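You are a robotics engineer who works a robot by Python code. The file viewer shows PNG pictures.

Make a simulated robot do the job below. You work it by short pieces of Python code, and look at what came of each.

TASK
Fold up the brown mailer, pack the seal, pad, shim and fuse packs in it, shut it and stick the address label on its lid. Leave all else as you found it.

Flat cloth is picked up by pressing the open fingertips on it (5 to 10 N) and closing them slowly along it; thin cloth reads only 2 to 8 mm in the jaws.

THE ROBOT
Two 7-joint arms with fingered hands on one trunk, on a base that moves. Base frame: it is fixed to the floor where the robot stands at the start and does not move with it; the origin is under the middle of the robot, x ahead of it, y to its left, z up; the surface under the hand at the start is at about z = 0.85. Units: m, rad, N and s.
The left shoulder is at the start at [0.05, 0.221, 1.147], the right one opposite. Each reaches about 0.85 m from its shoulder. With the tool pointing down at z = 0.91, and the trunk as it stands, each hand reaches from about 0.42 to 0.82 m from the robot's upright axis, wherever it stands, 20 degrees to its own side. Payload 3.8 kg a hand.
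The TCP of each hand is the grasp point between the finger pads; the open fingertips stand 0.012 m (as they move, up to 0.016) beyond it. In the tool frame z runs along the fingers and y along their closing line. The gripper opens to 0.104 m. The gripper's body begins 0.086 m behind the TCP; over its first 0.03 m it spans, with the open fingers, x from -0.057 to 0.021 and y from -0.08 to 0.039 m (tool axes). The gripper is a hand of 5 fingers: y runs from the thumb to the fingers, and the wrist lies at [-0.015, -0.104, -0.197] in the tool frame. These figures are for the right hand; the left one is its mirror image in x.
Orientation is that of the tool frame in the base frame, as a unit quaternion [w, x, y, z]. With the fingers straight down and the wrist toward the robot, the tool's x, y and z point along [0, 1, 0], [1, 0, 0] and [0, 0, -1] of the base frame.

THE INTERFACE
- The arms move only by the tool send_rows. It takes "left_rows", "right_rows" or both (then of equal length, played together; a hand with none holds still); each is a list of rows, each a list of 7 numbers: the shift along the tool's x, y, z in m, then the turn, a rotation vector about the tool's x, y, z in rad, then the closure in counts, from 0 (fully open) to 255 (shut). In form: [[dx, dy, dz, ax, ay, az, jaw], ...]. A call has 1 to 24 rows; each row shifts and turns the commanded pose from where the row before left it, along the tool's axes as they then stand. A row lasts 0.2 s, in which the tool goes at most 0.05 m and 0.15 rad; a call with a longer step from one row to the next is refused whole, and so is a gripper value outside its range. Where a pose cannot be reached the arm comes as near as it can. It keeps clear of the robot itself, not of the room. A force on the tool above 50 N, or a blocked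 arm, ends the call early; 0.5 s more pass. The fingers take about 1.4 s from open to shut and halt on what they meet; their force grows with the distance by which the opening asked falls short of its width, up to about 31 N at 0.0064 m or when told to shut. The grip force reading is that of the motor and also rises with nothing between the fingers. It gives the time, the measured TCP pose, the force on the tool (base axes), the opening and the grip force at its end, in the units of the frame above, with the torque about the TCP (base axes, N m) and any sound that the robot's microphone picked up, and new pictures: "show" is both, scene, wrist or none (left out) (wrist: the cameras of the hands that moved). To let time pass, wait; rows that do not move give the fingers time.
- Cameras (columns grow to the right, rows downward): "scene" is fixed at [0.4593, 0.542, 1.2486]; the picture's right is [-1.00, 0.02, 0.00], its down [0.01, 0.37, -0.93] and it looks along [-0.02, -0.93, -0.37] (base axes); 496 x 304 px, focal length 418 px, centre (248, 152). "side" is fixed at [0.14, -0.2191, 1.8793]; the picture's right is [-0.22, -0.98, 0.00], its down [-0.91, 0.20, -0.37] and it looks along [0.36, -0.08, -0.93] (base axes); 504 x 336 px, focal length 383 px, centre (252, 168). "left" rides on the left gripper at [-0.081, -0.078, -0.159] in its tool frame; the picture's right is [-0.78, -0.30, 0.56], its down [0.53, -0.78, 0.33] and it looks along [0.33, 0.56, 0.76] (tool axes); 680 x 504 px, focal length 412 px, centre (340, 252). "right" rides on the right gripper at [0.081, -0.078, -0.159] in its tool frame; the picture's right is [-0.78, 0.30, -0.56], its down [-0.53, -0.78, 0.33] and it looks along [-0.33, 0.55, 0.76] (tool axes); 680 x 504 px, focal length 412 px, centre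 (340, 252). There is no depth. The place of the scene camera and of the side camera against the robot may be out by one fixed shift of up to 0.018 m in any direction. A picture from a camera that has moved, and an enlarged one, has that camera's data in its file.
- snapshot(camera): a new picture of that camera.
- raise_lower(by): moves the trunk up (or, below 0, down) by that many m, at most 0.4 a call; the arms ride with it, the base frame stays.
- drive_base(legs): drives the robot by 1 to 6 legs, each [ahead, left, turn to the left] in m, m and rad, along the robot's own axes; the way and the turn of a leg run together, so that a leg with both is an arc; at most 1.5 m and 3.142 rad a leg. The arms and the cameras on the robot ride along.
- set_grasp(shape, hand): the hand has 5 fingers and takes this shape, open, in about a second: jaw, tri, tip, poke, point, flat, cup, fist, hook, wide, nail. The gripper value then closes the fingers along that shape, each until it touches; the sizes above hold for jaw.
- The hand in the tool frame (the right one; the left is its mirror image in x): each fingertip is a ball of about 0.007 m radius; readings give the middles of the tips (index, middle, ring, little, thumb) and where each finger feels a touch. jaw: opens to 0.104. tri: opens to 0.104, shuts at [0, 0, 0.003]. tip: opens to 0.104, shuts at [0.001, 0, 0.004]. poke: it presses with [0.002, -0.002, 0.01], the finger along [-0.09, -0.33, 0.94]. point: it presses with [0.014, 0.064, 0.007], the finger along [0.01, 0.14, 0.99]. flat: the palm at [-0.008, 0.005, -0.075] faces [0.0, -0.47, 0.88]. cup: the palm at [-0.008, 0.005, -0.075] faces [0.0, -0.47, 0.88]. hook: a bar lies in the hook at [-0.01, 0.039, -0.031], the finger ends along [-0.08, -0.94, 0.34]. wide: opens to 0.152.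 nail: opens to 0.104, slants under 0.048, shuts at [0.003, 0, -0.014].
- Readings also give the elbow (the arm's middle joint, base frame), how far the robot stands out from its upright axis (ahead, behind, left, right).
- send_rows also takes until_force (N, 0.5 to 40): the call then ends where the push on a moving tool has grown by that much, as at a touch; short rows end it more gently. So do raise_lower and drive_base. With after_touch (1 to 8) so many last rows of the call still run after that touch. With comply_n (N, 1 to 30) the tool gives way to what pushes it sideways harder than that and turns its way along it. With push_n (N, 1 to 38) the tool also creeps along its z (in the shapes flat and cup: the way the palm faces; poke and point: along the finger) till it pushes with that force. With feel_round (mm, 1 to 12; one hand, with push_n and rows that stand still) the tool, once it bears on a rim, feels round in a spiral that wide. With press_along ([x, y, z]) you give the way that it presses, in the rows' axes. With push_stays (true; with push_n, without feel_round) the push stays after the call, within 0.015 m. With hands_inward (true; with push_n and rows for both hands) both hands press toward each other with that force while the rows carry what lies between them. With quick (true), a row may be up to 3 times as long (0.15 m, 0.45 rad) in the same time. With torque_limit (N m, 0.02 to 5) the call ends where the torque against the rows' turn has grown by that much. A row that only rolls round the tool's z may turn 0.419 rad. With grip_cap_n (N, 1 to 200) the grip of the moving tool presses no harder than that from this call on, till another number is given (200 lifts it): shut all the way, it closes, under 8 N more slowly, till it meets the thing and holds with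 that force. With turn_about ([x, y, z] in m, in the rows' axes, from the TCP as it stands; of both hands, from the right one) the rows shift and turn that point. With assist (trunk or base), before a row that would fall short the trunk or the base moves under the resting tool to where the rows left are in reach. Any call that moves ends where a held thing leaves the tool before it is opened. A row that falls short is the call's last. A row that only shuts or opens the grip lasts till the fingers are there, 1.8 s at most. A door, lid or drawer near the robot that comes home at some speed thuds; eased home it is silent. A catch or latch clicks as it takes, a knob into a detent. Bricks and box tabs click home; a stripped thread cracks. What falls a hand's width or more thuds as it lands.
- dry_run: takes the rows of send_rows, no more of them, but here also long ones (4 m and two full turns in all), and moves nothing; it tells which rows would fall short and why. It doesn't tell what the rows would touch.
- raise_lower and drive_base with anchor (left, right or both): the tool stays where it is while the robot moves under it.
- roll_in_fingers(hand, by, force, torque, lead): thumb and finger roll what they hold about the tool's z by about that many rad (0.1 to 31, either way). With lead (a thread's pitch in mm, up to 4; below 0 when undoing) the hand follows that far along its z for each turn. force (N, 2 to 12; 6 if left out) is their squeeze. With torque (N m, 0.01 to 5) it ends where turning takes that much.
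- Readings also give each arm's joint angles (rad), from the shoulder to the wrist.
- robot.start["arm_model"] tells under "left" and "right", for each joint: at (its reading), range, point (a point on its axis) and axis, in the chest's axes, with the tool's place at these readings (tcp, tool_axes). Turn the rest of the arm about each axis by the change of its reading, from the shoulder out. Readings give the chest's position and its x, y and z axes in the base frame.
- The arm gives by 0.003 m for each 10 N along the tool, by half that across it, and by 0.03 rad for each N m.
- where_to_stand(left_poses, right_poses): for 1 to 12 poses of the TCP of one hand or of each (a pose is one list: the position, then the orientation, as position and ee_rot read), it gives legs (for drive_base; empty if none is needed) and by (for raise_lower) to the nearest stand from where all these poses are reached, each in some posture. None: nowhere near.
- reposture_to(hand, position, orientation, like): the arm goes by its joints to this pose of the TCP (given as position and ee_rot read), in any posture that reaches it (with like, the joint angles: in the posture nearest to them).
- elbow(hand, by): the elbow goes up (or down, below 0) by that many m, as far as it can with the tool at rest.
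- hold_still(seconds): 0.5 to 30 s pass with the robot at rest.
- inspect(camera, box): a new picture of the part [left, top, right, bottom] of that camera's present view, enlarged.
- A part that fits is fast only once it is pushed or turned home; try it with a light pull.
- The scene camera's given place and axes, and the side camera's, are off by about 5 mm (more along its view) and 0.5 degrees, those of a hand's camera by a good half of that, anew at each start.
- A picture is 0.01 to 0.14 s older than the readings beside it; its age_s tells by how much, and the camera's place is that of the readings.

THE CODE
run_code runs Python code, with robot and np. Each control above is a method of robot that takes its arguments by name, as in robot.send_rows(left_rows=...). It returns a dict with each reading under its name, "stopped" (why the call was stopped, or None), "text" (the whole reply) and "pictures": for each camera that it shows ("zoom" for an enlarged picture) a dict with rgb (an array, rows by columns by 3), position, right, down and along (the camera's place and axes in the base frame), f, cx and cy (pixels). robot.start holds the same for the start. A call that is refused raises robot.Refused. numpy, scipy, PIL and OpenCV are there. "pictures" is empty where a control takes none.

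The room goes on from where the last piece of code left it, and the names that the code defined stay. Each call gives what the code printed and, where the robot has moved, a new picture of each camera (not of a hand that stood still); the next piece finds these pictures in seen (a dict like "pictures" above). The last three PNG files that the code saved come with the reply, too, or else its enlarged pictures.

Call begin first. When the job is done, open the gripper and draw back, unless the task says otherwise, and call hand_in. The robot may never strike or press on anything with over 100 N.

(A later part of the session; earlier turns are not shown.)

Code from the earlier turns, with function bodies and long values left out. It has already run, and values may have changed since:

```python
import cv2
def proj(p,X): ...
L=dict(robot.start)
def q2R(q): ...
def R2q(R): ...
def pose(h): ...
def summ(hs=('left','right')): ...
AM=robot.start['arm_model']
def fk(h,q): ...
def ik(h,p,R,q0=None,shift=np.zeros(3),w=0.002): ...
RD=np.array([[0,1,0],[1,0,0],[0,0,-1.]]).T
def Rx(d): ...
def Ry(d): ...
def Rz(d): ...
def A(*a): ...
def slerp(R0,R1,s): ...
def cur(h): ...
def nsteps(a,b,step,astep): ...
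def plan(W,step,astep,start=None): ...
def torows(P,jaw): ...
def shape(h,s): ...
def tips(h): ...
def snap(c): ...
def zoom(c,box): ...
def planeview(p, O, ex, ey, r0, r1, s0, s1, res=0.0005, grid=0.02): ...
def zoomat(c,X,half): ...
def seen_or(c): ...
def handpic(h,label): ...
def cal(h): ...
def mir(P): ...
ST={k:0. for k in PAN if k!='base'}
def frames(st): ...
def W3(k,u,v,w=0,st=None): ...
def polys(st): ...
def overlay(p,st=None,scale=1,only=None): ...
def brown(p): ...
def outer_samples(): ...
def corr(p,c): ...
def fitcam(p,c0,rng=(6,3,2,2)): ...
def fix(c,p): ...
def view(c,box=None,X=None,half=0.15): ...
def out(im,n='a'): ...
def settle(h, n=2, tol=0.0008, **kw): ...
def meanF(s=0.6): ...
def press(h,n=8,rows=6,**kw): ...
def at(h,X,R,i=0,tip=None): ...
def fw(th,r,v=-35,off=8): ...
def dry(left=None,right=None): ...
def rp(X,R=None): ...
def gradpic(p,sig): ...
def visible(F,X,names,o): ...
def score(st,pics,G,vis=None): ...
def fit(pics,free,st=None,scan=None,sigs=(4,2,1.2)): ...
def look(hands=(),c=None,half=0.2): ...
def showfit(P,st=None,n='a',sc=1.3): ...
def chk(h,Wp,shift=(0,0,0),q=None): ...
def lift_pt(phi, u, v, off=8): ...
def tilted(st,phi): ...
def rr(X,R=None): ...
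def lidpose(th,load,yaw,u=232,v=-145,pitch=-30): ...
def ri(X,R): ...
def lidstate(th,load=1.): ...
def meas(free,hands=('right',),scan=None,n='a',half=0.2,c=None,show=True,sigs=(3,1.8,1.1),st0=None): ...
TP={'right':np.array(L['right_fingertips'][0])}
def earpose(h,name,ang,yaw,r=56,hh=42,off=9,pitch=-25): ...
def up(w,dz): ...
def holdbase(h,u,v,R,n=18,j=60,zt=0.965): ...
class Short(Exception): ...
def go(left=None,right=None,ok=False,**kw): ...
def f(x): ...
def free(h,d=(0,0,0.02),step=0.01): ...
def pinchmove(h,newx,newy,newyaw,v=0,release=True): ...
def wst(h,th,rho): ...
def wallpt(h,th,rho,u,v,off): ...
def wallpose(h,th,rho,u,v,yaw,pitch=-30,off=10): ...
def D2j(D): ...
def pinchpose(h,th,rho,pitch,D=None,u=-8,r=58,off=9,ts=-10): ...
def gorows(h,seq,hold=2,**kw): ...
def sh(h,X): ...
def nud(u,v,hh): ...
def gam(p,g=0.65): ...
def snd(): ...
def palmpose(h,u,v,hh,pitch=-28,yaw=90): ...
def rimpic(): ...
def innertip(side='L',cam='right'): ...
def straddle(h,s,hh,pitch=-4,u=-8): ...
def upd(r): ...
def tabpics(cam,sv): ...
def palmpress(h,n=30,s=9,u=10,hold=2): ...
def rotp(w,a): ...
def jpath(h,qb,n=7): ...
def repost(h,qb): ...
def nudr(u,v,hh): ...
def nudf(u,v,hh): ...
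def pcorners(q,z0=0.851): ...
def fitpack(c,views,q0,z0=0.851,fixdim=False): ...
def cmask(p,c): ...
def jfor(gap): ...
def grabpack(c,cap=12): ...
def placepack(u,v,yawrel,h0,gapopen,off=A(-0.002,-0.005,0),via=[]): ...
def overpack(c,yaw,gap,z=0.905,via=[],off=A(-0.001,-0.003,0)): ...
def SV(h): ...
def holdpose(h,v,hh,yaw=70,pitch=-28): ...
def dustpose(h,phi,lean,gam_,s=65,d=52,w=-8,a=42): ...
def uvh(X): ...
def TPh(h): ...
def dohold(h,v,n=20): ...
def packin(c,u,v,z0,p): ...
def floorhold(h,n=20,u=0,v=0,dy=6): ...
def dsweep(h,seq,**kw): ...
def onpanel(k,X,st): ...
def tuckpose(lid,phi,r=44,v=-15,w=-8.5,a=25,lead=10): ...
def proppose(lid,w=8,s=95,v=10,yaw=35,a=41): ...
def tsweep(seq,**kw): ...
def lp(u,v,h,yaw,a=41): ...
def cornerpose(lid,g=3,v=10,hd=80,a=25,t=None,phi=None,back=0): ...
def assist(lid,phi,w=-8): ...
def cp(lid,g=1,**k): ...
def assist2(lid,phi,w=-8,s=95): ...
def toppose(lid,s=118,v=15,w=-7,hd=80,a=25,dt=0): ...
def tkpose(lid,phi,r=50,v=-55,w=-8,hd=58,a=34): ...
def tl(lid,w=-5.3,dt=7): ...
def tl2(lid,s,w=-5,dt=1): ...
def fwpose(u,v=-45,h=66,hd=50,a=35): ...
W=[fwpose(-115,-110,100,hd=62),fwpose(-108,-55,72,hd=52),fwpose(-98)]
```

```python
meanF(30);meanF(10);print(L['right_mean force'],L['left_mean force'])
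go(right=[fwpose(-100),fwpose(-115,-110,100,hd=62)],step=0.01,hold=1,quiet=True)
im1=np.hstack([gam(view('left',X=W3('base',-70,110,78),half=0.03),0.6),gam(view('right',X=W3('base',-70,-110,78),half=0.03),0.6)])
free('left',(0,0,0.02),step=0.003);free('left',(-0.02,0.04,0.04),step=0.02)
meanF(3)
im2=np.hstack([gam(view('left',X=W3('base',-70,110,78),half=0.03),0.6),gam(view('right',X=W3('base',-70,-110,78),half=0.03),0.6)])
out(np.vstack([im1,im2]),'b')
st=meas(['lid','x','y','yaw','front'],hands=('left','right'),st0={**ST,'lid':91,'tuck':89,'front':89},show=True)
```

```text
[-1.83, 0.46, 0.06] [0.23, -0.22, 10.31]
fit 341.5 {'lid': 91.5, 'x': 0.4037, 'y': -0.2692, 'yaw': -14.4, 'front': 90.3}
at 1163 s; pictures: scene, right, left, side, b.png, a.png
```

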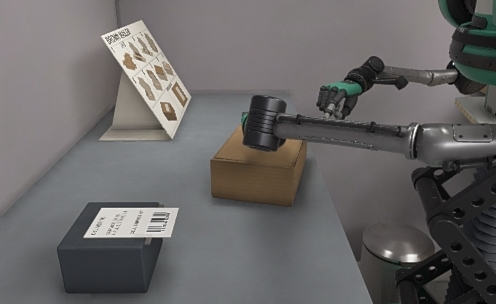

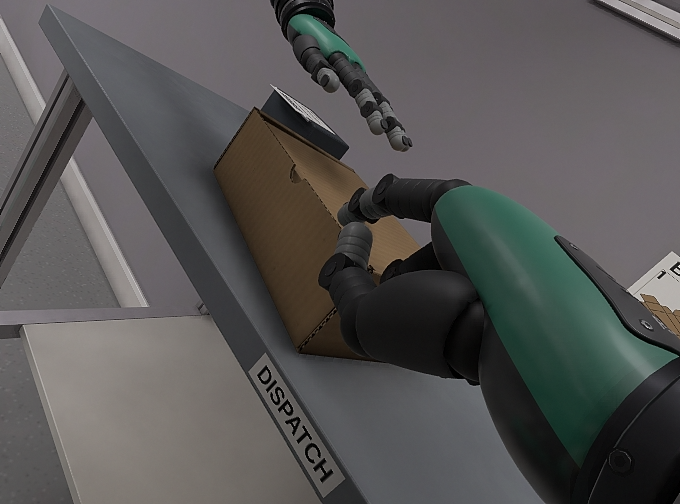

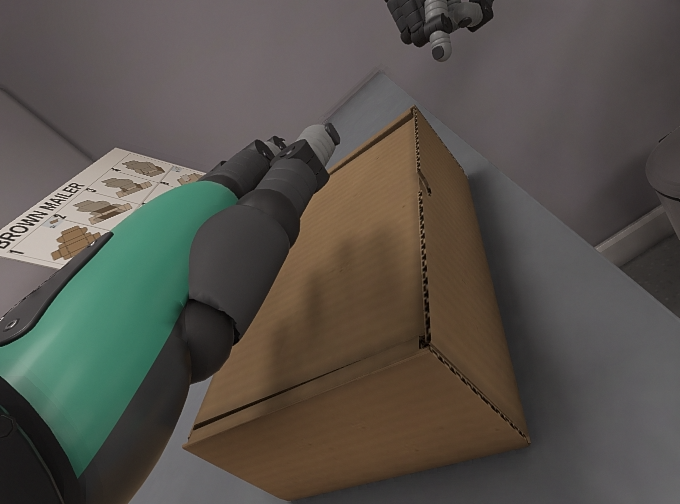

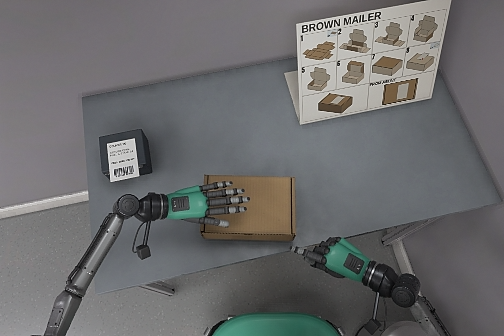

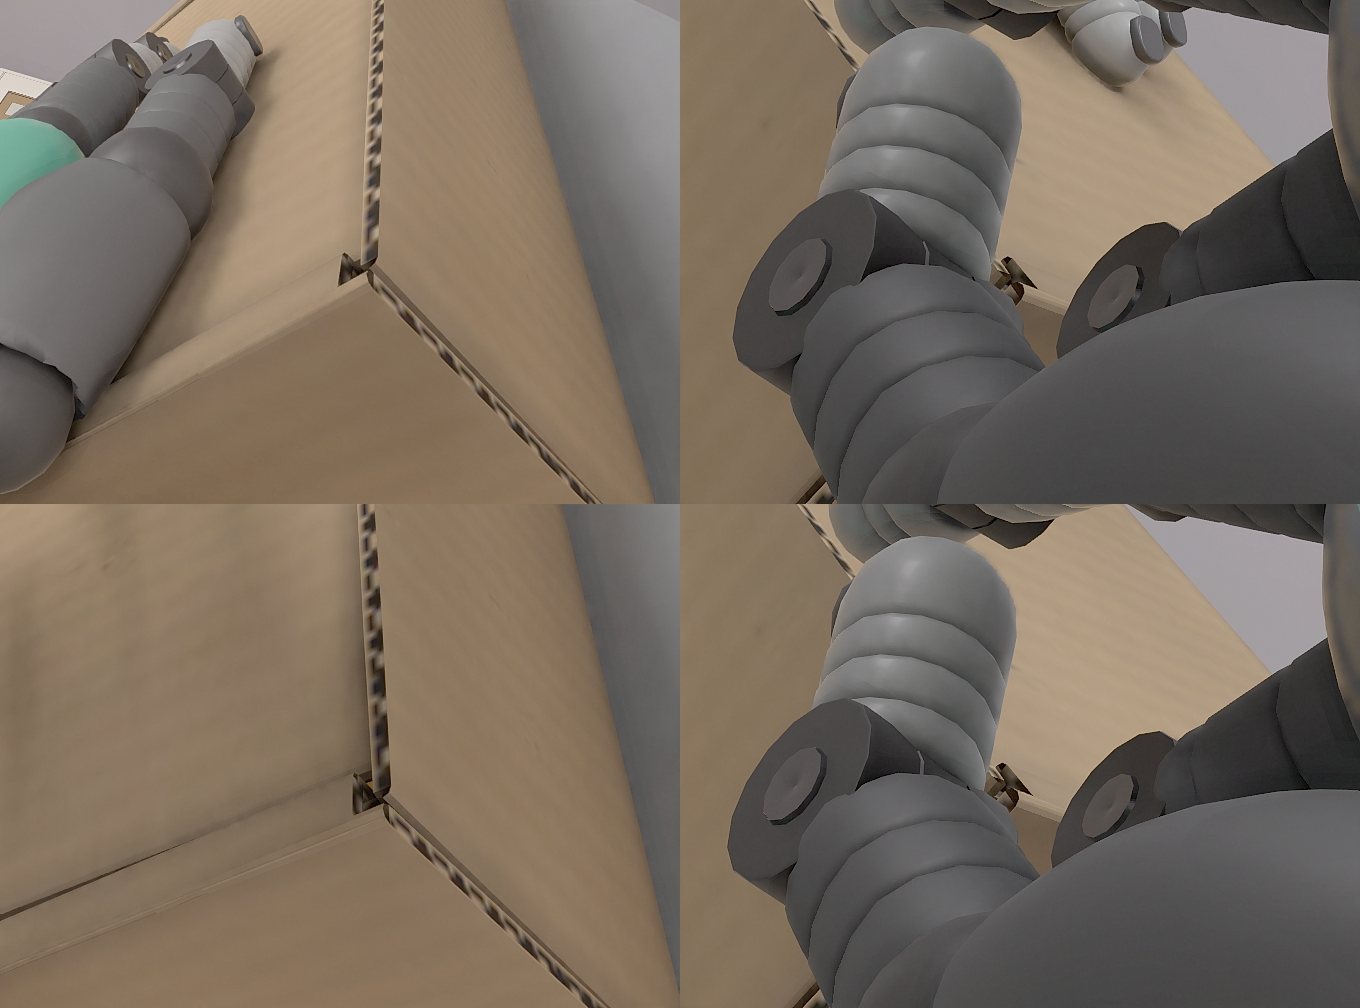

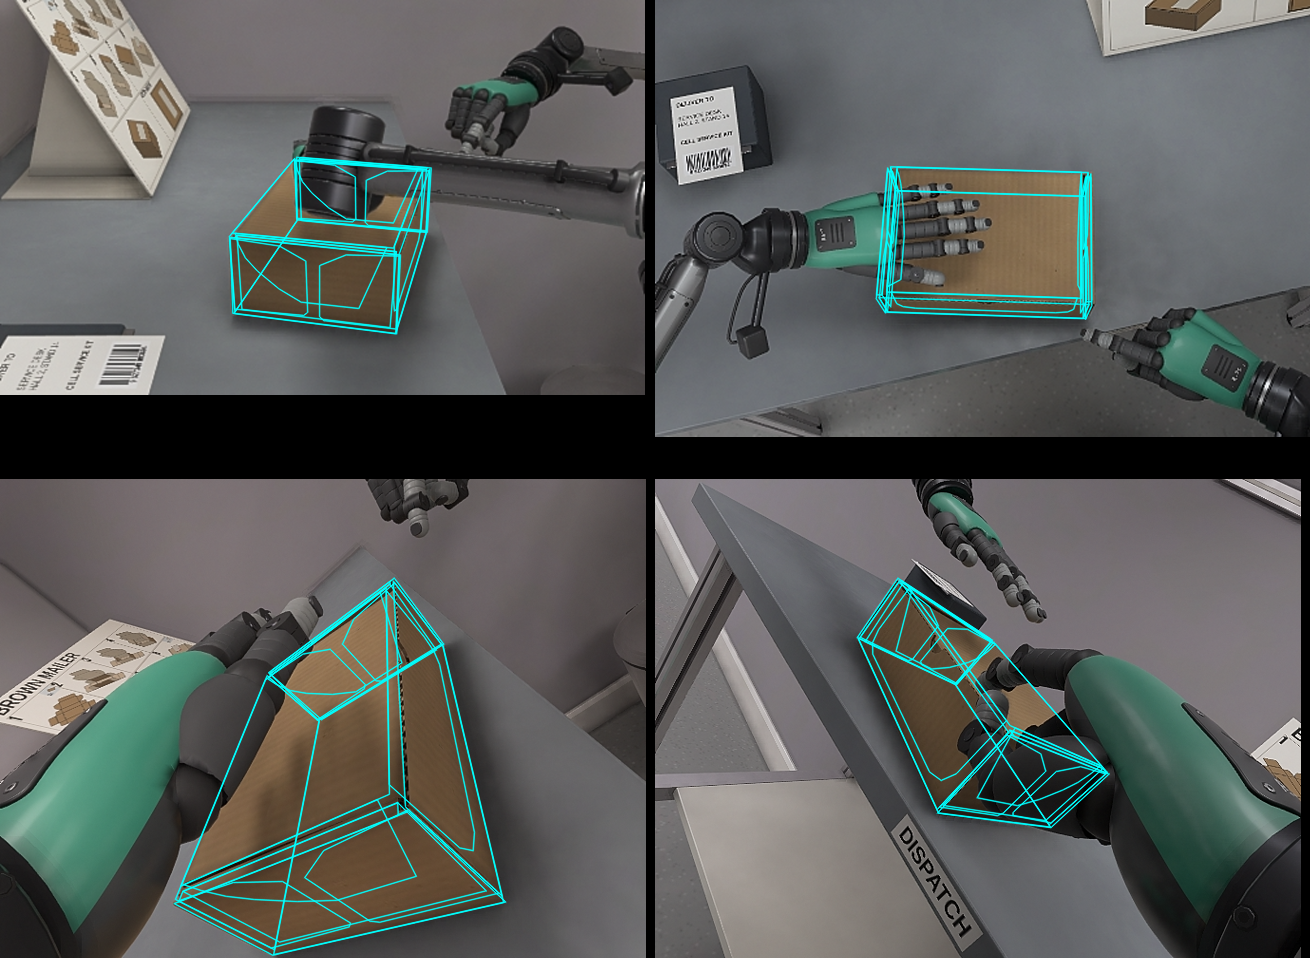

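```python
ST.update(x=0.4037,y=-0.2698,yaw=-14.4,lid=92.5,tuck=89,front=90,dustL=95,dustR=89)
p,R=cur('right');go(right=(A(0.27,-0.53,0.99),Rz(55)@RD@Rx(-25)),hold=1,quiet=True)
go(left=[(A(0.38,-0.08,1.0),Rz(-70)@RD@Rx(-20)),(A(0.42,0.06,1.0),Rz(-25)@RD@Rx(-15))],hold=1)
shape('left','tri')
LV=[view('left',X=A(0.60,0.03,0.92),half=0.09),view('scene',X=A(0.61,0.03,0.90),half=0.07),view('side',X=A(0.61,0.03,0.91),half=0.09)]
out(gam(LV[0],0.7),'a');out(cv2.resize(np.asarray(gam(LV[1],0.7)).astype(np.uint8),None,fx=2,fy=2,interpolation=cv2.INTER_CUBIC),'b');out(cv2.resize(np.asarray(gam(LV[2],0.7)).astype(np.uint8),None,fx=2,fy=2,interpolation=cv2.INTER_CUBIC),'c')
```

```text
t 1168.3 stopped: None
  left [0.4186 0.0624 0.9994] z [ 0.24 -0.11 -0.97] y [ 0.87 -0.41  0.26] F [-0.5, -0.1, 0.4] gap 0.096 gf 0.1 flat
  > left joints allow a turn about the tool's z of: [3.142, -0.524]
   err left [-1.4  2.4 -0.6] mm 0.1 deg  q [0.482, 2.072, -0.894, 2.105, 2.402, -0.099, -0.649]
left tri [[-0.0087, 0.0601, 0.0017], [0.0093, 0.0603, 0.0044], [0.0251, -0.0075, -0.0522], [0.0377, -0.0081, -0.0562], [-0.0088, -0.0514, 0.0038]] 0.0976 None
at 1169 s; pictures: scene, right, left, side, a.png, b.png, c.png
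```

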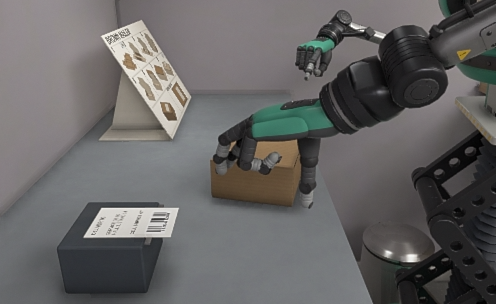

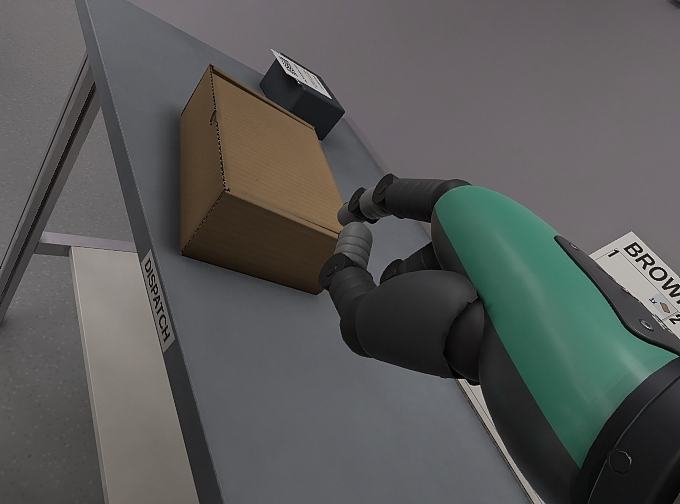

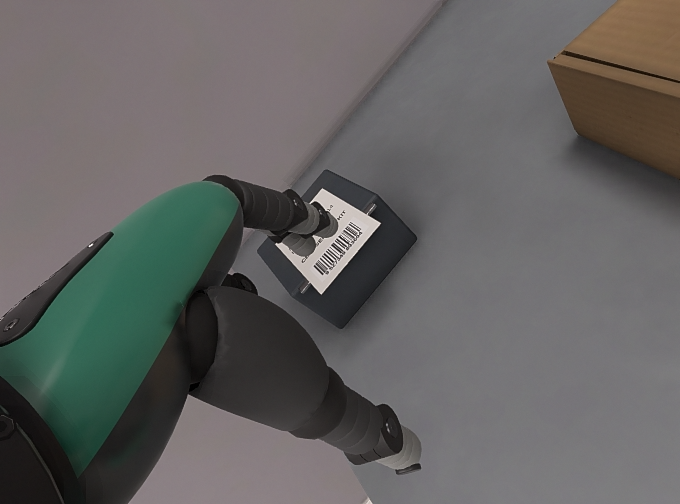

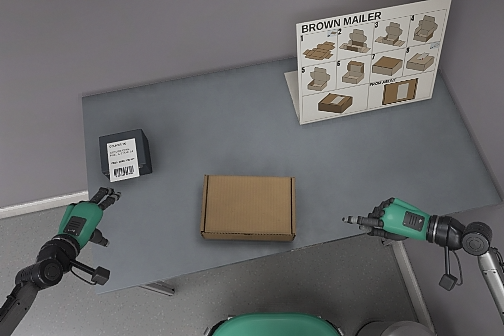

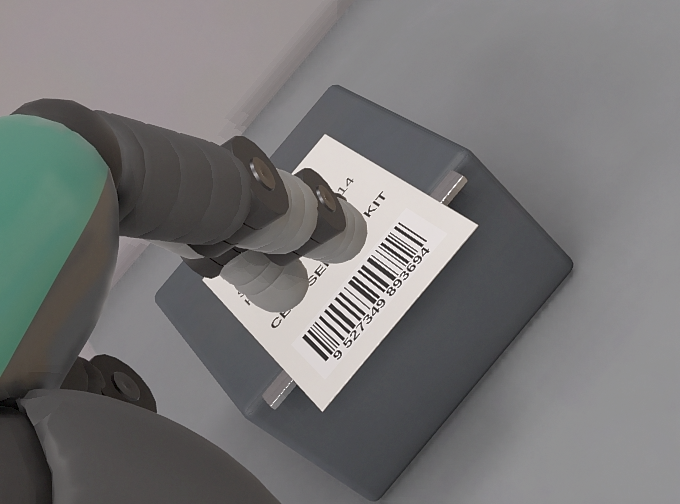

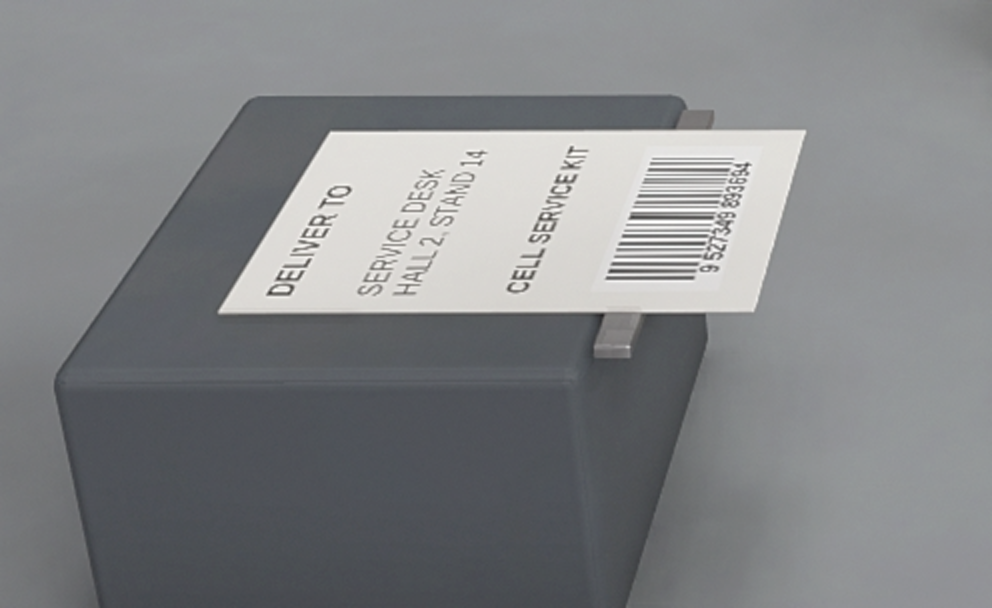

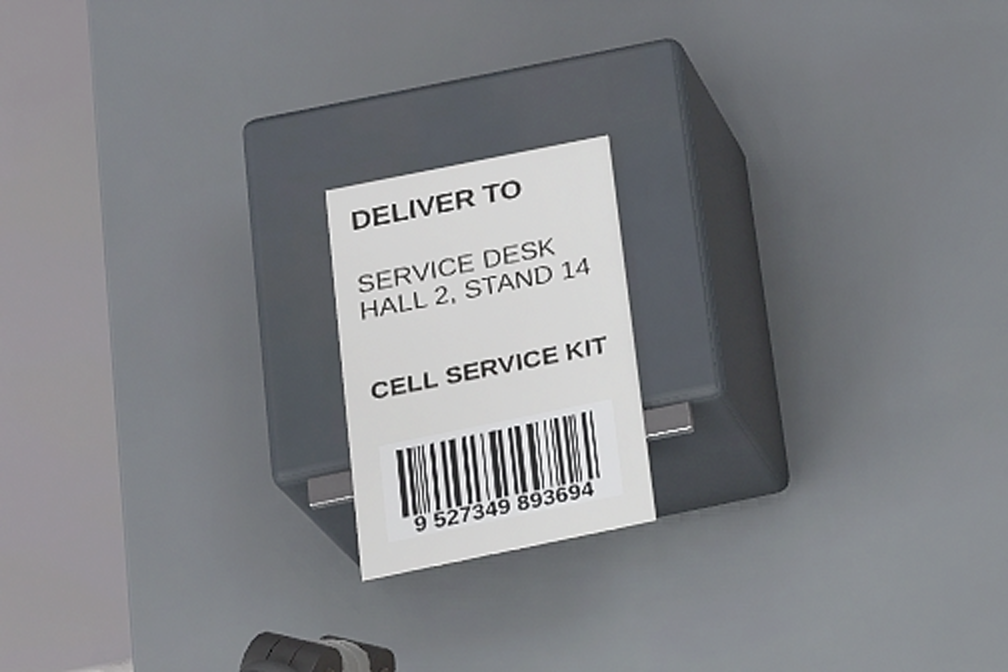

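```python
def ray(p,uv):
    d=np.array(p['along'])+np.array(p['right'])*(uv[0]-p['cx'])/p['f']+np.array(p['down'])*(uv[1]-p['cy'])/p['f'];return np.array(p['position']),d/np.linalg.norm(d)
def tri3(obs):
    M=np.zeros((3,3));b=np.zeros(3)
    for p,uv in obs:
        o,d=ray(p,uv);Q=np.eye(3)-np.outer(d,d);M+=Q;b+=Q@o
    X=np.linalg.solve(M,b);return X,[round(float(np.linalg.norm(np.cross(X-ray(p,uv)[0],ray(p,uv)[1]))*1000),1) for p,uv in obs]
OB={'nr':[(LV[0],(477,226)),(LV[1],(403,65)),(LV[2],(327.5,260))],'nl':[(LV[0],(323,411)),(LV[1],(377,155.5)),(LV[2],(181,290))],
'fr':[(LV[0],(325,135)),(LV[1],(165,65.5)),(LV[2],(304,67.5))],'fl':[(LV[1],(109,156.5)),(LV[2],(163,95))],
'barL':[(LV[0],(276,409)),(LV[1],(315,173)),(LV[2],(155.5,253))]}
LC={}
for k,o in OB.items():
    LC[k],e=tri3(o);print(k,LC[k].round(4),e, tri3(o[-2:])[0].round(4))
```

```text
nr [ 0.5427 -0.0045  0.9256] [1.7, 0.7, 1.4] [ 0.5427 -0.0058  0.9255]
nl [0.5424 0.071  0.9258] [1.2, 0.4, 1.1] [0.5426 0.07   0.9256]
fr [ 0.6565 -0.0045  0.9254] [1.4, 0.7, 1.0] [ 0.6566 -0.0055  0.9257]
fl [0.6565 0.0704 0.9258] [0.6, 0.6] [0.6565 0.0704 0.9258]
barL [0.5662 0.0825 0.9242] [1.8, 1.0, 1.1] [0.5665 0.0817 0.9249]
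at 1169 s; pictures: none, as the robot has not moved
```

```python
ray2=ray
def ray(p,u,v=None):
    return ray2(p,(u,v) if v is not None else u)
print([j['range'] for j in robot.start['arm_model']['left']['joints']] if 'joints' in robot.start['arm_model']['left'] else robot.start['arm_model']['left'].keys())
RP=RD@Rx(-63)
PICK=(A(0.552,0.033,0.9256),RP);PRE=(A(0.49,0.033,0.935),RP)
PL1=(W3('base',-45,-20,125),Rz(ST['yaw'])@RP);PL2=(W3('base',-47,-20,100),Rz(ST['yaw'])@RD@Rx(-78))
for q0 in (A(0.3,0.5,-0.3,1.6,0.3,0.6,0),A(0.3,0.5,-0.3,1.6,2.6,-0.6,-2.5),A(0.3,0.3,0,1.6,-2.6,-0.6,2.5),A(0.0,0.4,0.3,1.8,-0.8,0.6,0.5)):
    print(q0);chk('left',[PRE,PICK,(A(0.45,-0.1,1.02),RP),PL1,PL2],q=q0)
```

```text
dict_keys(['at', 'range', 'point', 'axis', 'slides', 'tcp', 'tool_axes'])
[ 0.3  0.5 -0.3  1.6  0.3  0.6  0. ]
   left [-0.28  0.25  0.32  1.89  0.36  0.14 -0.02] e 0.000 0.000 elb [-0.06  0.04  0.95] wr [0.27 0.05 0.93]
   left [-0.07  0.3   0.25  1.66  0.35  0.15 -0.02] e 0.000 0.000 elb [0.   0.04 0.94] wr [0.33 0.05 0.92]
   left [-0.29 -0.2   0.14  2.28  0.07 -0.15 -0.2 ] e 0.000 0.000 elb [-0.09 -0.09  0.94] wr [ 0.23 -0.09  1.02]
   left [-0.57 -0.25 -0.3   2.23 -0.05  0.11 -0.33] e 0.000 0.000 elb [-0.17 -0.1   0.98] wr [ 0.14 -0.21  0.97]
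   left [-0.48 -0.16 -0.26  1.95 -0.03  0.58 -0.26] e 0.000 0.000 elb [-0.15 -0.08  0.96] wr [ 0.15 -0.21  0.89]
[ 0.3  0.5 -0.3  1.6  2.6 -0.6 -2.5]
   left [-0.24  0.15  0.38  1.89  2.7  -0.14 -2.44] e 0.000 0.000 elb [-0.06  0.01  0.94] wr [0.27 0.05 0.93]
   left [-0.03  0.19  0.34  1.66  2.69 -0.16 -2.46] e 0.000 0.000 elb [0.   0.01 0.93] wr [0.33 0.05 0.92]
   left [-0.31 -0.06  0.09  2.28  2.54  0.18 -2.59] e 0.000 0.000 elb [-0.09 -0.05  0.94] wr [ 0.23 -0.08  1.02]
   left [-0.6  -0.35 -0.27  2.23  2.41 -0.15 -2.84] e 0.000 0.000 elb [-0.18 -0.13  0.99] wr [ 0.14 -0.21  0.97]
   left [-0.53 -0.37 -0.12  1.97  2.6  -0.62 -2.97] e 0.004 0.025 elb [-0.16 -0.13  0.98] wr [ 0.15 -0.2   0.89]
[ 0.3  0.3  0.   1.6 -2.6 -0.6  2.5]
   left [-0.31  0.32  0.27  1.89 -2.35 -0.18  2.74] e 0.000 0.000 elb [-0.06  0.06  0.95] wr [0.27 0.05 0.93]
   left [-0.09  0.38  0.19  1.66 -2.36 -0.19  2.75] e 0.000 0.000 elb [0.   0.06 0.95] wr [0.33 0.05 0.92]
   left [-0.28 -0.26  0.17  2.28 -2.73  0.16  2.56] e 0.000 0.000 elb [-0.09 -0.11  0.94] wr [ 0.23 -0.08  1.02]
   left [-0.56 -0.21 -0.31  2.23 -2.83 -0.12  2.47] e 0.000 0.000 elb [-0.17 -0.09  0.97] wr [ 0.14 -0.21  0.97]
   left [-0.43  0.   -0.35  1.95 -2.83 -0.6   2.62] e 0.000 0.000 elb [-0.13 -0.04  0.95] wr [ 0.15 -0.21  0.89]
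[ 0.   0.4  0.3  1.8 -0.8  0.6  0.5]
   left [-0.24  0.13  0.39  1.89 -0.54  0.15  0.79] e 0.000 0.000 elb [-0.06  0.01  0.94] wr [0.27 0.05 0.93]
   left [-0.03  0.17  0.35  1.66 -0.56  0.17  0.77] e 0.000 0.000 elb [0.   0.   0.93] wr [0.33 0.05 0.92]
   left [-0.31 -0.03  0.08  2.28 -0.68 -0.2   0.64] e 0.000 0.000 elb [-0.09 -0.05  0.94] wr [ 0.23 -0.09  1.02]
   left [-0.6  -0.36 -0.27  2.23 -0.8   0.16  0.36] e 0.000 0.000 elb [-0.18 -0.13  0.99] wr [ 0.14 -0.21  0.97]
   left [-0.53 -0.37 -0.14  1.95 -0.47  0.63  0.08] e 0.000 0.000 elb [-0.16 -0.13  0.98] wr [ 0.15 -0.21  0.89]
at 1169 s; pictures: none, as the robot has not moved
```

```python
ql,e,ea=ik('left',A(0.45,0.05,1.03),RD@Rx(-55),q0=A(-0.28,0.35,0.25,2.1,0.3,-0.3,0));print(ql,e,ea)
jpath('left',ql,9)
```

```text
[-0.389   0.29    0.5132  2.2858  0.394  -0.342   0.0927] 6.845456350272396e-06 1.0853619075640397e-05
[0.418 0.064 1.   ] [ 0.24 -0.11 -0.97] [ 0.87 -0.41  0.26] [0.02 0.21 1.34] [0.29 0.14 1.16]
[ 0.421 -0.042  0.983] [ 0.24 -0.23 -0.94] [ 0.74 -0.59  0.33] [0.05 0.22 1.29] [0.31 0.08 1.13]
[ 0.416 -0.126  0.989] [ 0.26 -0.36 -0.89] [ 0.6  -0.67  0.45] [0.08 0.23 1.23] [0.31 0.02 1.12]
[ 0.416 -0.183  1.012] [ 0.33 -0.48 -0.82] [ 0.49 -0.65  0.58] [0.08 0.22 1.16] [ 0.31 -0.01  1.11]
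[ 0.425 -0.207  1.042] [ 0.43 -0.55 -0.72] [ 0.43 -0.57  0.7 ] [0.07 0.2  1.1 ] [ 0.31 -0.03  1.11]
[ 0.443 -0.193  1.069] [ 0.56 -0.55 -0.62] [ 0.42 -0.45  0.79] [0.05 0.18 1.05] [ 0.3  -0.03  1.11]
[ 0.464 -0.141  1.08 ] [ 0.7  -0.46 -0.54] [ 0.45 -0.31  0.84] [0.01 0.14 1.01] [ 0.29 -0.01  1.1 ]
[ 0.472 -0.057  1.067] [ 0.81 -0.27 -0.53] [ 0.5  -0.16  0.85] [-0.04  0.11  0.98] [0.27 0.03 1.08]
[0.45 0.05 1.03] [ 0.82  0.   -0.57] [ 0.57 -0.    0.82] [-0.09  0.06  0.96] [0.23 0.06 1.06]
at 1169 s; pictures: none, as the robot has not moved
```

```python
p,R=cur('left');go(left=(p+A(0,0,0.06),R),hold=1,jl=100)
ql,e,ea=ik('left',A(0.45,0.05,1.05),RD@Rx(-55),q0=A(-0.28,0.35,0.25,2.1,0.3,-0.3,0))
jpath('left',ql,6)
repost('left',ql)
go(left=[(A(0.485,0.033,0.975),RD@Rx(-60)),(A(0.50,0.033,0.935),RP)],step=0.015,jl=150,hold=3);settle('left')
p=view('left',X=A(0.57,0.033,0.9256),half=0.06);im=np.ascontiguousarray(gam(p,0.7))
for k in LC:
    u_=proj(p,LC[k]);cv2.circle(im,(int(u_[0]),int(u_[1])),3,(0,255,255),-1)
out(im,'a');print(tips('left'))
```

```text
t 1170.3 stopped: None
  left [0.4173 0.0644 1.0595] z [ 0.24 -0.11 -0.97] y [ 0.87 -0.41  0.26] F [0.0, 0.0, 0.1] gap 0.0701 gf 5.0 tri
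  > left joints allow a turn about the tool's z of: [3.142, -0.349]
   err left [-2.7  4.4 -0.5] mm 0.1 deg  q [0.565, 2.178, -0.834, 2.128, 2.429, -0.229, -0.579]
[0.416 0.064 1.059] [ 0.24 -0.11 -0.97] [ 0.87 -0.41  0.26] [-0.01  0.2   1.36] [0.28 0.14 1.22]
[ 0.418 -0.087  1.027] [ 0.23 -0.26 -0.94] [ 0.64 -0.68  0.35] [0.06 0.22 1.28] [0.32 0.05 1.17]
[ 0.415 -0.185  1.047] [ 0.33 -0.45 -0.83] [ 0.45 -0.7   0.56] [0.08 0.22 1.17] [ 0.31 -0.02  1.15]
[ 0.436 -0.198  1.089] [ 0.52 -0.54 -0.66] [ 0.4  -0.53  0.75] [0.06 0.19 1.07] [ 0.3  -0.03  1.14]
[ 0.468 -0.112  1.101] [ 0.74 -0.39 -0.54] [ 0.46 -0.28  0.84] [0.   0.14 1.  ] [0.28 0.01 1.12]
[0.45 0.05 1.05] [ 0.82  0.   -0.57] [ 0.57 -0.    0.82] [-0.08  0.06  0.96] [0.23 0.06 1.08]
None [-0.857, 0.941, 0.613, 2.332, -0.665, -0.536, 1.695] [-0.0648, 0.2083, 1.1049]
t 1177.1 stopped: None
  left [0.498  0.0344 0.9352] z [ 0.89  0.01 -0.46] y [ 0.46 -0.    0.89] F [0.6, 0.7, 0.3] gap 0.0416 gf 0.0 tri
  > left_mean force: [0.31, 0.06, -0.29]
  > right_mean force: [-0.16, 0.14, -0.02]
  > left joints allow a turn about the tool's z of: [1.396, -5.585]
   err left [-2.   1.4  0.2] mm 0.6 deg  q [-0.353, 0.735, 0.044, 1.869, -1.59, -0.513, 2.278]
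[[0.5169 0.0232 0.9591]
 [0.5167 0.0415 0.9596]
 [0.448  0.0578 0.9547]
 [0.442  0.0692 0.9566]
 [0.4894 0.0321 0.9086]]
at 1179 s; pictures: scene, left, side, a.png
```

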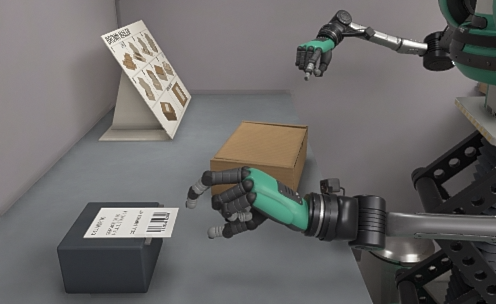

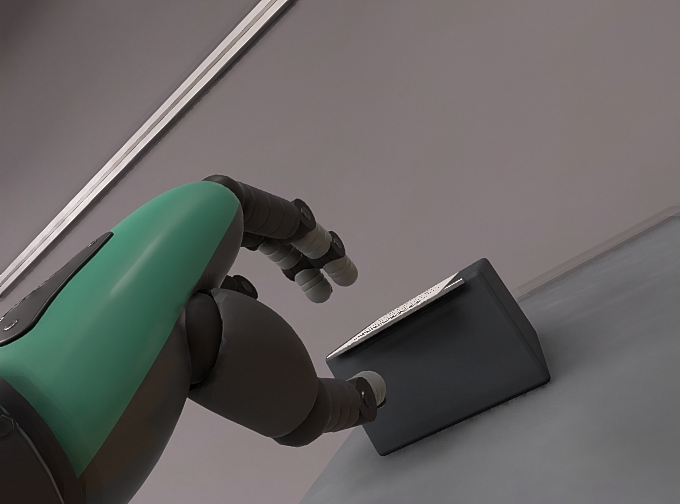

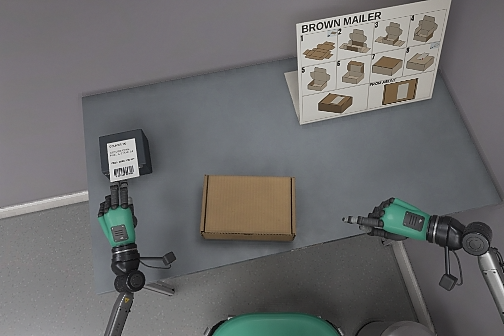

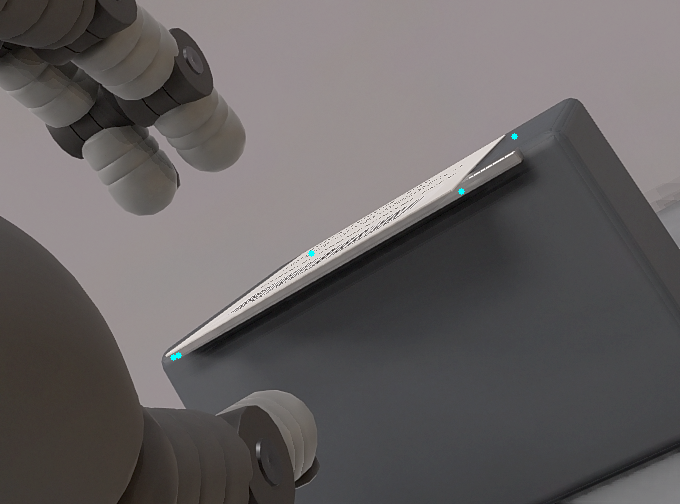

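```python
RY=Rz(ST['yaw'])
PATH=[PICK,(A(0.46,0.033,0.945),RP),(A(0.43,0.0,1.02),RP),(A(0.36,-0.2,1.02),RY@RP),PL1,PL2,(W3('base',-85,-20,100),RY@RD@Rx(-78))]
dry(left=PATH)
q=np.array(L['left_joint angles'])
for w in PATH:
    q,e,ea=ik('left',*w,q0=q);print(q.round(2),round(e,3),fk('left',q)[2][3].round(2))
print(AM['left']['range'])
```

```text
every row is in reach
[-0.12  0.73 -0.07  1.67 -1.66 -0.47  2.36] 0.0 [0.02 0.13 1.  ]
[-0.52  0.69  0.15  2.   -1.64 -0.51  2.29] 0.0 [-0.07  0.15  1.02]
[-0.68  0.77  0.25  2.32 -1.21 -0.6   1.9 ] 0.0 [-0.08  0.17  1.05]
[-0.44  0.58 -0.33  2.45 -1.33 -0.6   1.52] 0.0 [-0.07  0.11  0.99]
[-0.28  0.37 -0.59  2.23 -1.56 -0.65  1.54] 0.0 [-0.06  0.05  0.95]
[-0.12  0.5  -0.78  1.96 -2.   -0.96  2.06] 0.0 [-0.01  0.07  0.95]
[-0.21  0.55 -0.8   2.03 -2.04 -1.02  2.05] 0.0 [-0.03  0.09  0.96]
[[-1.15192, 2.96706], [-0.40143, 2.56563], [-2.56563, 2.56563], [0.03491, 2.51327], [-2.86234, 2.86234], [-2.00713, 2.00713], [-3.00197, 3.00197]]
at 1179 s; pictures: scene, side
```

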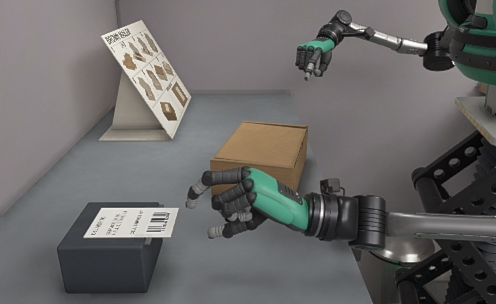

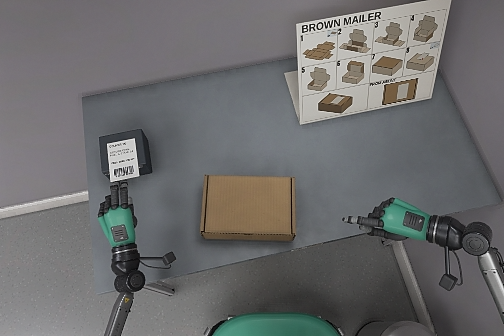

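```python
PICK=(A(0.5525,0.0335,0.9276),RP)
go(left=[(A(0.525,0.0335,0.9285),RP),PICK],step=0.008,jl=175,hold=2,quiet=True);settle('left')
go(left=PICK,jl=222,hold=4);print(tips('left'))
out(np.hstack([gam(view('left',X=A(0.556,0.033,0.926),half=0.03),0.7),cv2.resize(np.asarray(gam(view('scene',X=A(0.556,0.033,0.926),half=0.04),0.7)).astype(np.uint8),(822,504))]),'a')
```

```text
t 1183.3 stopped: None
  left [0.553  0.0331 0.9276] z [ 0.89 -0.   -0.45] y [0.45 0.   0.89] F [-0.1, 0.7, 0.7] gap 0.0146 gf 0.1 tri
  > left_mean force: [-0.17, -0.11, 0.07]
  > right_mean force: [-0.16, 0.02, 0.17]
  > left joints allow a turn about the tool's z of: [1.396, -5.411]
   err left [ 0.5 -0.4  0. ] mm 0.2 deg  q [-0.113, 0.73, -0.077, 1.669, -1.642, -0.478, 2.346]
[[0.5625 0.0238 0.9385]
 [0.5615 0.0422 0.9386]
 [0.5008 0.0583 0.946 ]
 [0.4938 0.0691 0.9487]
 [0.5493 0.0339 0.9127]]
at 1183 s; pictures: scene, left, side, a.png
```

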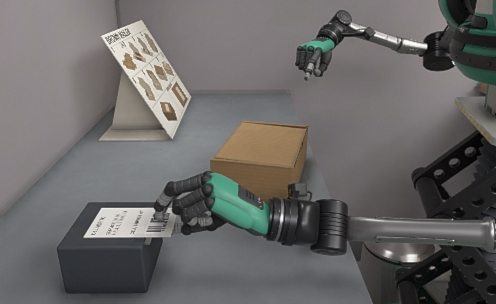

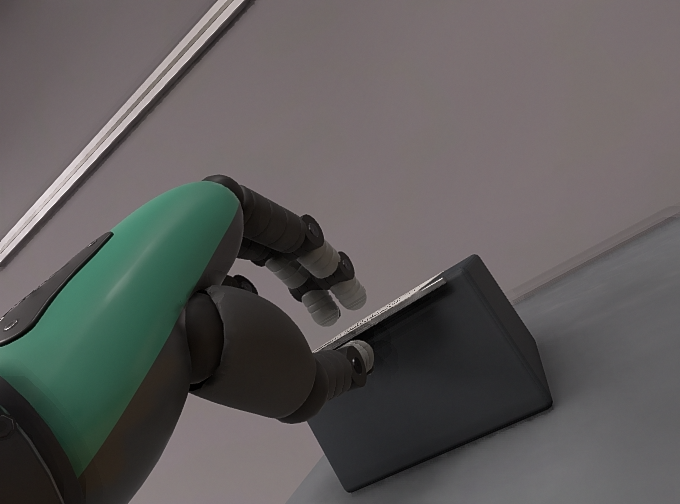

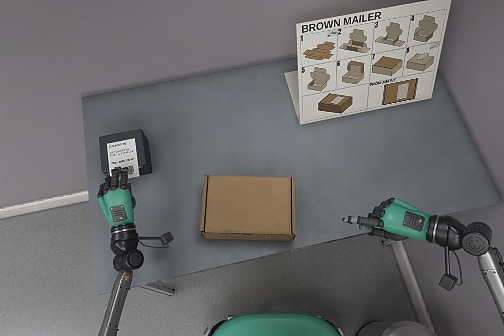

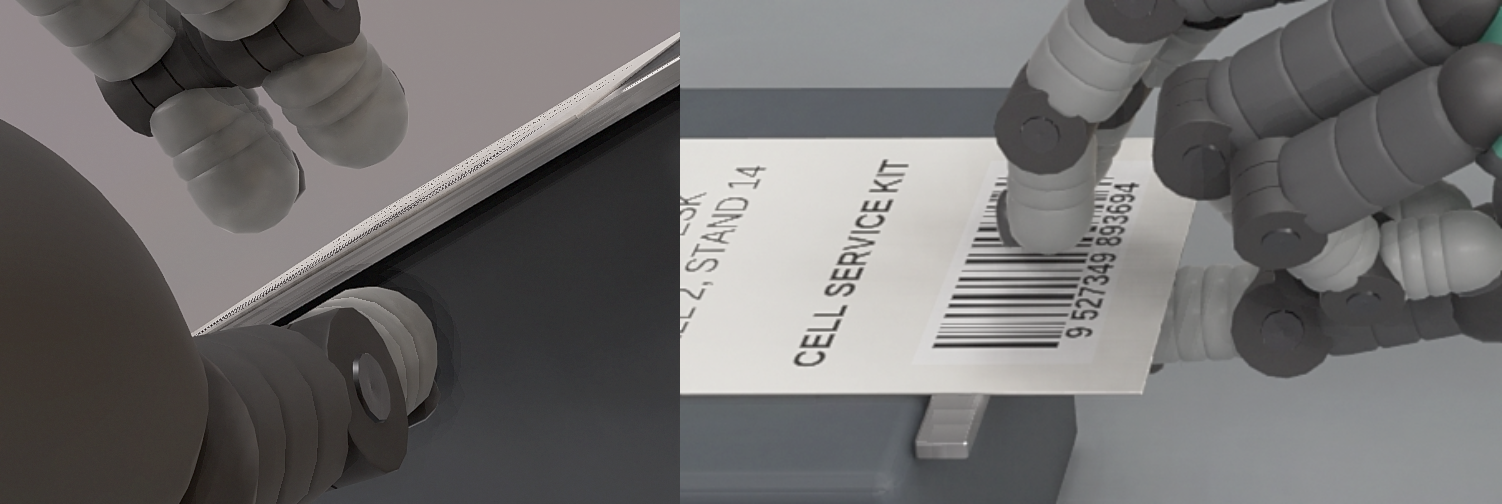

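```python
go(left=PICK,jl=255,hold=4,grip_cap_n=8);print(tips('left'))
def labpics(X,half=0.05): return np.hstack([gam(view('left',X=X,half=half),0.7),cv2.resize(np.asarray(gam(view('scene',X=X,half=half),0.7)).astype(np.uint8),(822,504))])
out(labpics(A(0.58,0.033,0.926)),'a')
```

```text
t 1185.5 stopped: None
  left [0.5531 0.033  0.9271] z [ 0.89  0.   -0.45] y [0.45 0.   0.89] F [-0.1, 0.5, -0.6] gap 0.0 gf 8.4 tri
  > left_mean force: [-0.24, 0.01, -0.12]
  > left_touch: [[-0.0088, 0.002, 0.007], [0.0067, 0.0033, 0.0081], -, -, [0.0001, -0.0049, -0.006]]
  > right_mean force: [-0.13, -0.07, 0.16]
  > left joints allow a turn about the tool's z of: [1.396, -5.411]
   err left [ 0.6 -0.5 -0.5] mm 0.2 deg  q [-0.113, 0.728, -0.072, 1.672, -1.632, -0.471, 2.335]
[[0.5592 0.024  0.9309]
 [0.5595 0.0427 0.9319]
 [0.4935 0.058  0.9502]
 [0.4888 0.0695 0.9527]
 [0.553  0.0333 0.9202]]
at 1186 s; pictures: scene, left, side, a.png
```

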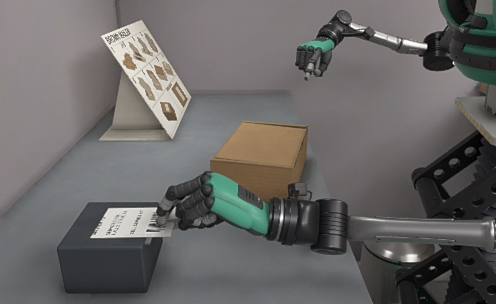

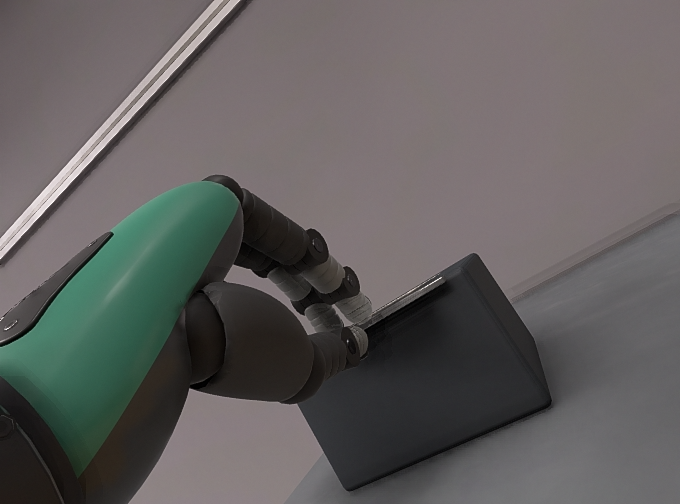

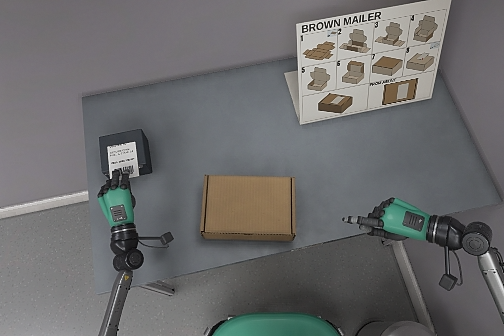

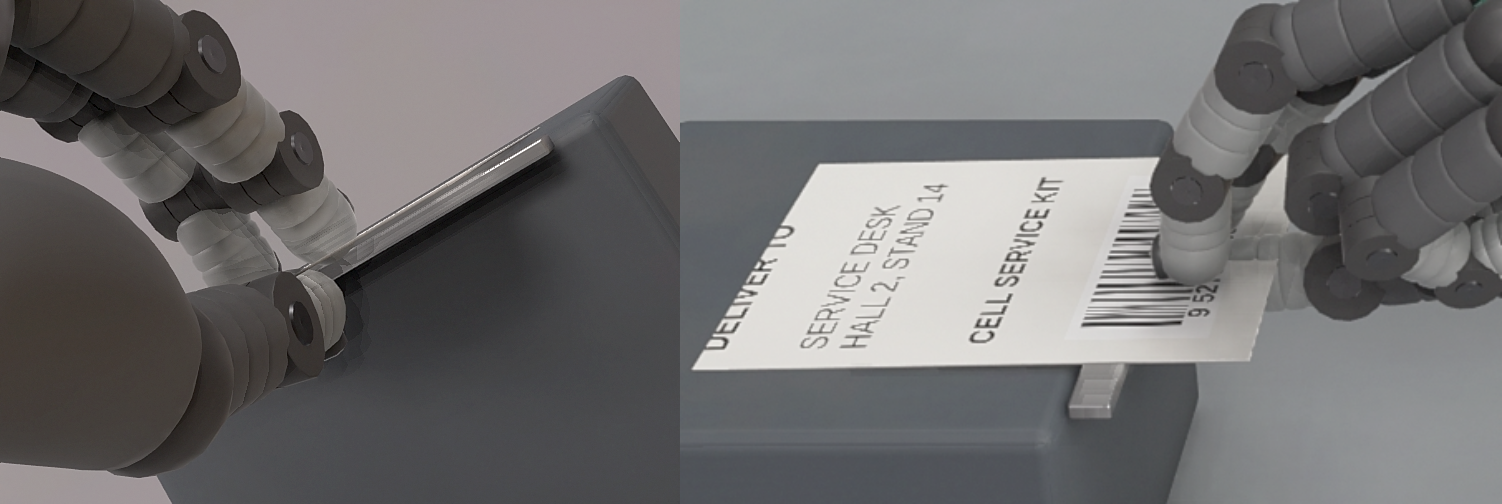

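```python
p,R=PICK
r=go(left=[(p+A(-0.006,0,0.004),R),(p+A(-0.018,0,0.014),R)],step=0.003,hold=2,until_force=6);print(tips('left'))
out(labpics(A(0.58,0.033,0.93),0.06),'a')
```

```text
t 1187.9 stopped: None
  left [0.5336 0.0336 0.9447] z [ 0.89 -0.   -0.46] y [0.46 0.   0.89] F [-0.3, 0.5, 0.4] gap 0.0 gf 8.1 tri
  > left_mean force: [-0.36, -0.53, 0.12]
  > left_touch: [[-0.008, 0.0007, 0.0054], [0.0084, 0.0012, 0.0044], -, -, [0.0003, -0.0012, 0.0009]]
  > right_mean force: [0.48, 0.19, 0.07]
  > left joints allow a turn about the tool's z of: [1.396, -5.411]
   err left [-0.9  0.1  3.1] mm 0.4 deg  q [-0.209, 0.73, 0.003, 1.782, -1.552, -0.456, 2.248]
[[0.5395 0.0263 0.9485]
 [0.5391 0.0425 0.9484]
 [0.4729 0.0585 0.9718]
 [0.4676 0.0708 0.9721]
 [0.5343 0.034  0.9368]]
at 1188 s; pictures: scene, left, side, a.png
```

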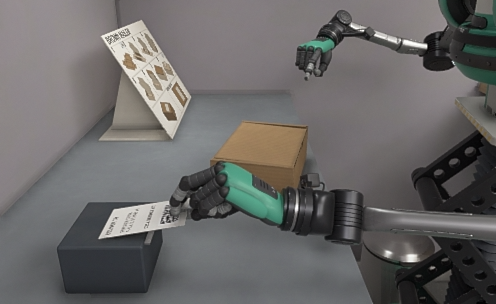

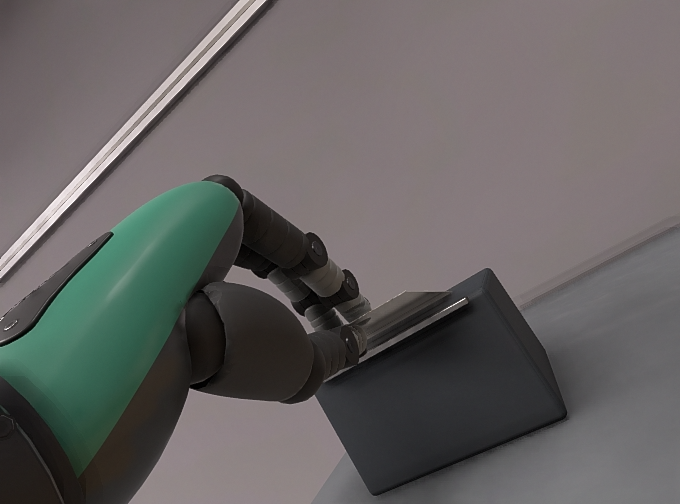

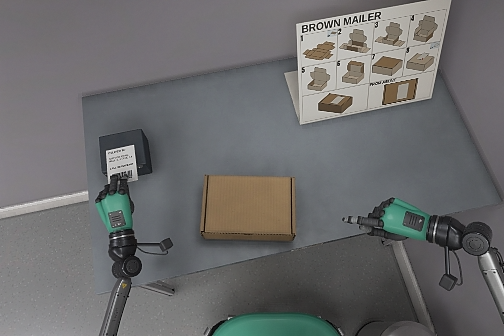

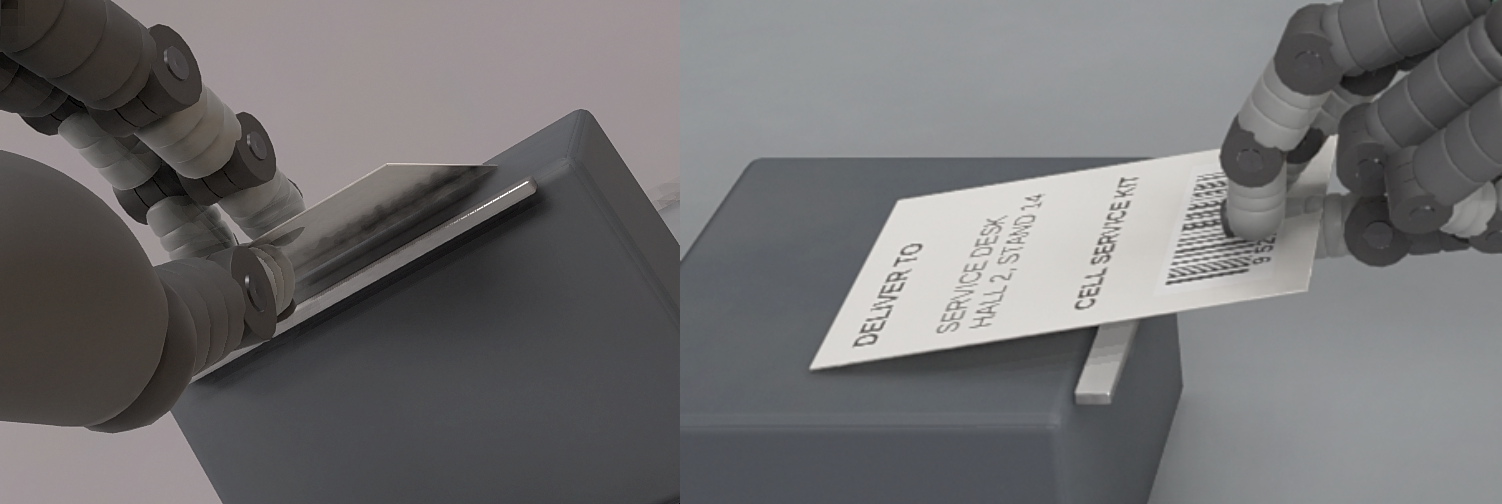

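```python
p,R=cur('left')
r=go(left=[(p+A(-0.005,0,0.02),R),(p+A(-0.015,0,0.06),R)],step=0.006,hold=3);print(tips('left'))
out(labpics(pose('left')[0]+A(0.04,0,-0.02),0.07),'a')
```

```text
t 1190.8 stopped: None
  left [0.5204 0.0331 1.0036] z [ 0.89 -0.   -0.46] y [0.46 0.   0.89] F [-1.0, -0.7, 0.0] gap 0.0 gf 8.2 tri
  > left_mean force: [0.22, -0.04, 0.21]
  > left_touch: [[-0.0084, 0.0006, 0.0042], [0.0095, 0.0013, 0.0031], -, -, [-0.0001, -0.0003, 0.0032]]
  > right_mean force: [0.1, -0.1, 0.12]
  > left joints allow a turn about the tool's z of: [1.222, -5.585]
   err left [ 0.9 -0.4  2. ] mm 0.4 deg  q [-0.312, 0.777, 0.141, 1.984, -1.183, -0.436, 1.92]
[[0.5258 0.025  1.0065]
 [0.5277 0.0424 1.0085]
 [0.4597 0.058  1.0307]
 [0.4544 0.0703 1.031 ]
 [0.521  0.0349 0.9981]]
at 1191 s; pictures: scene, left, side, a.png
```

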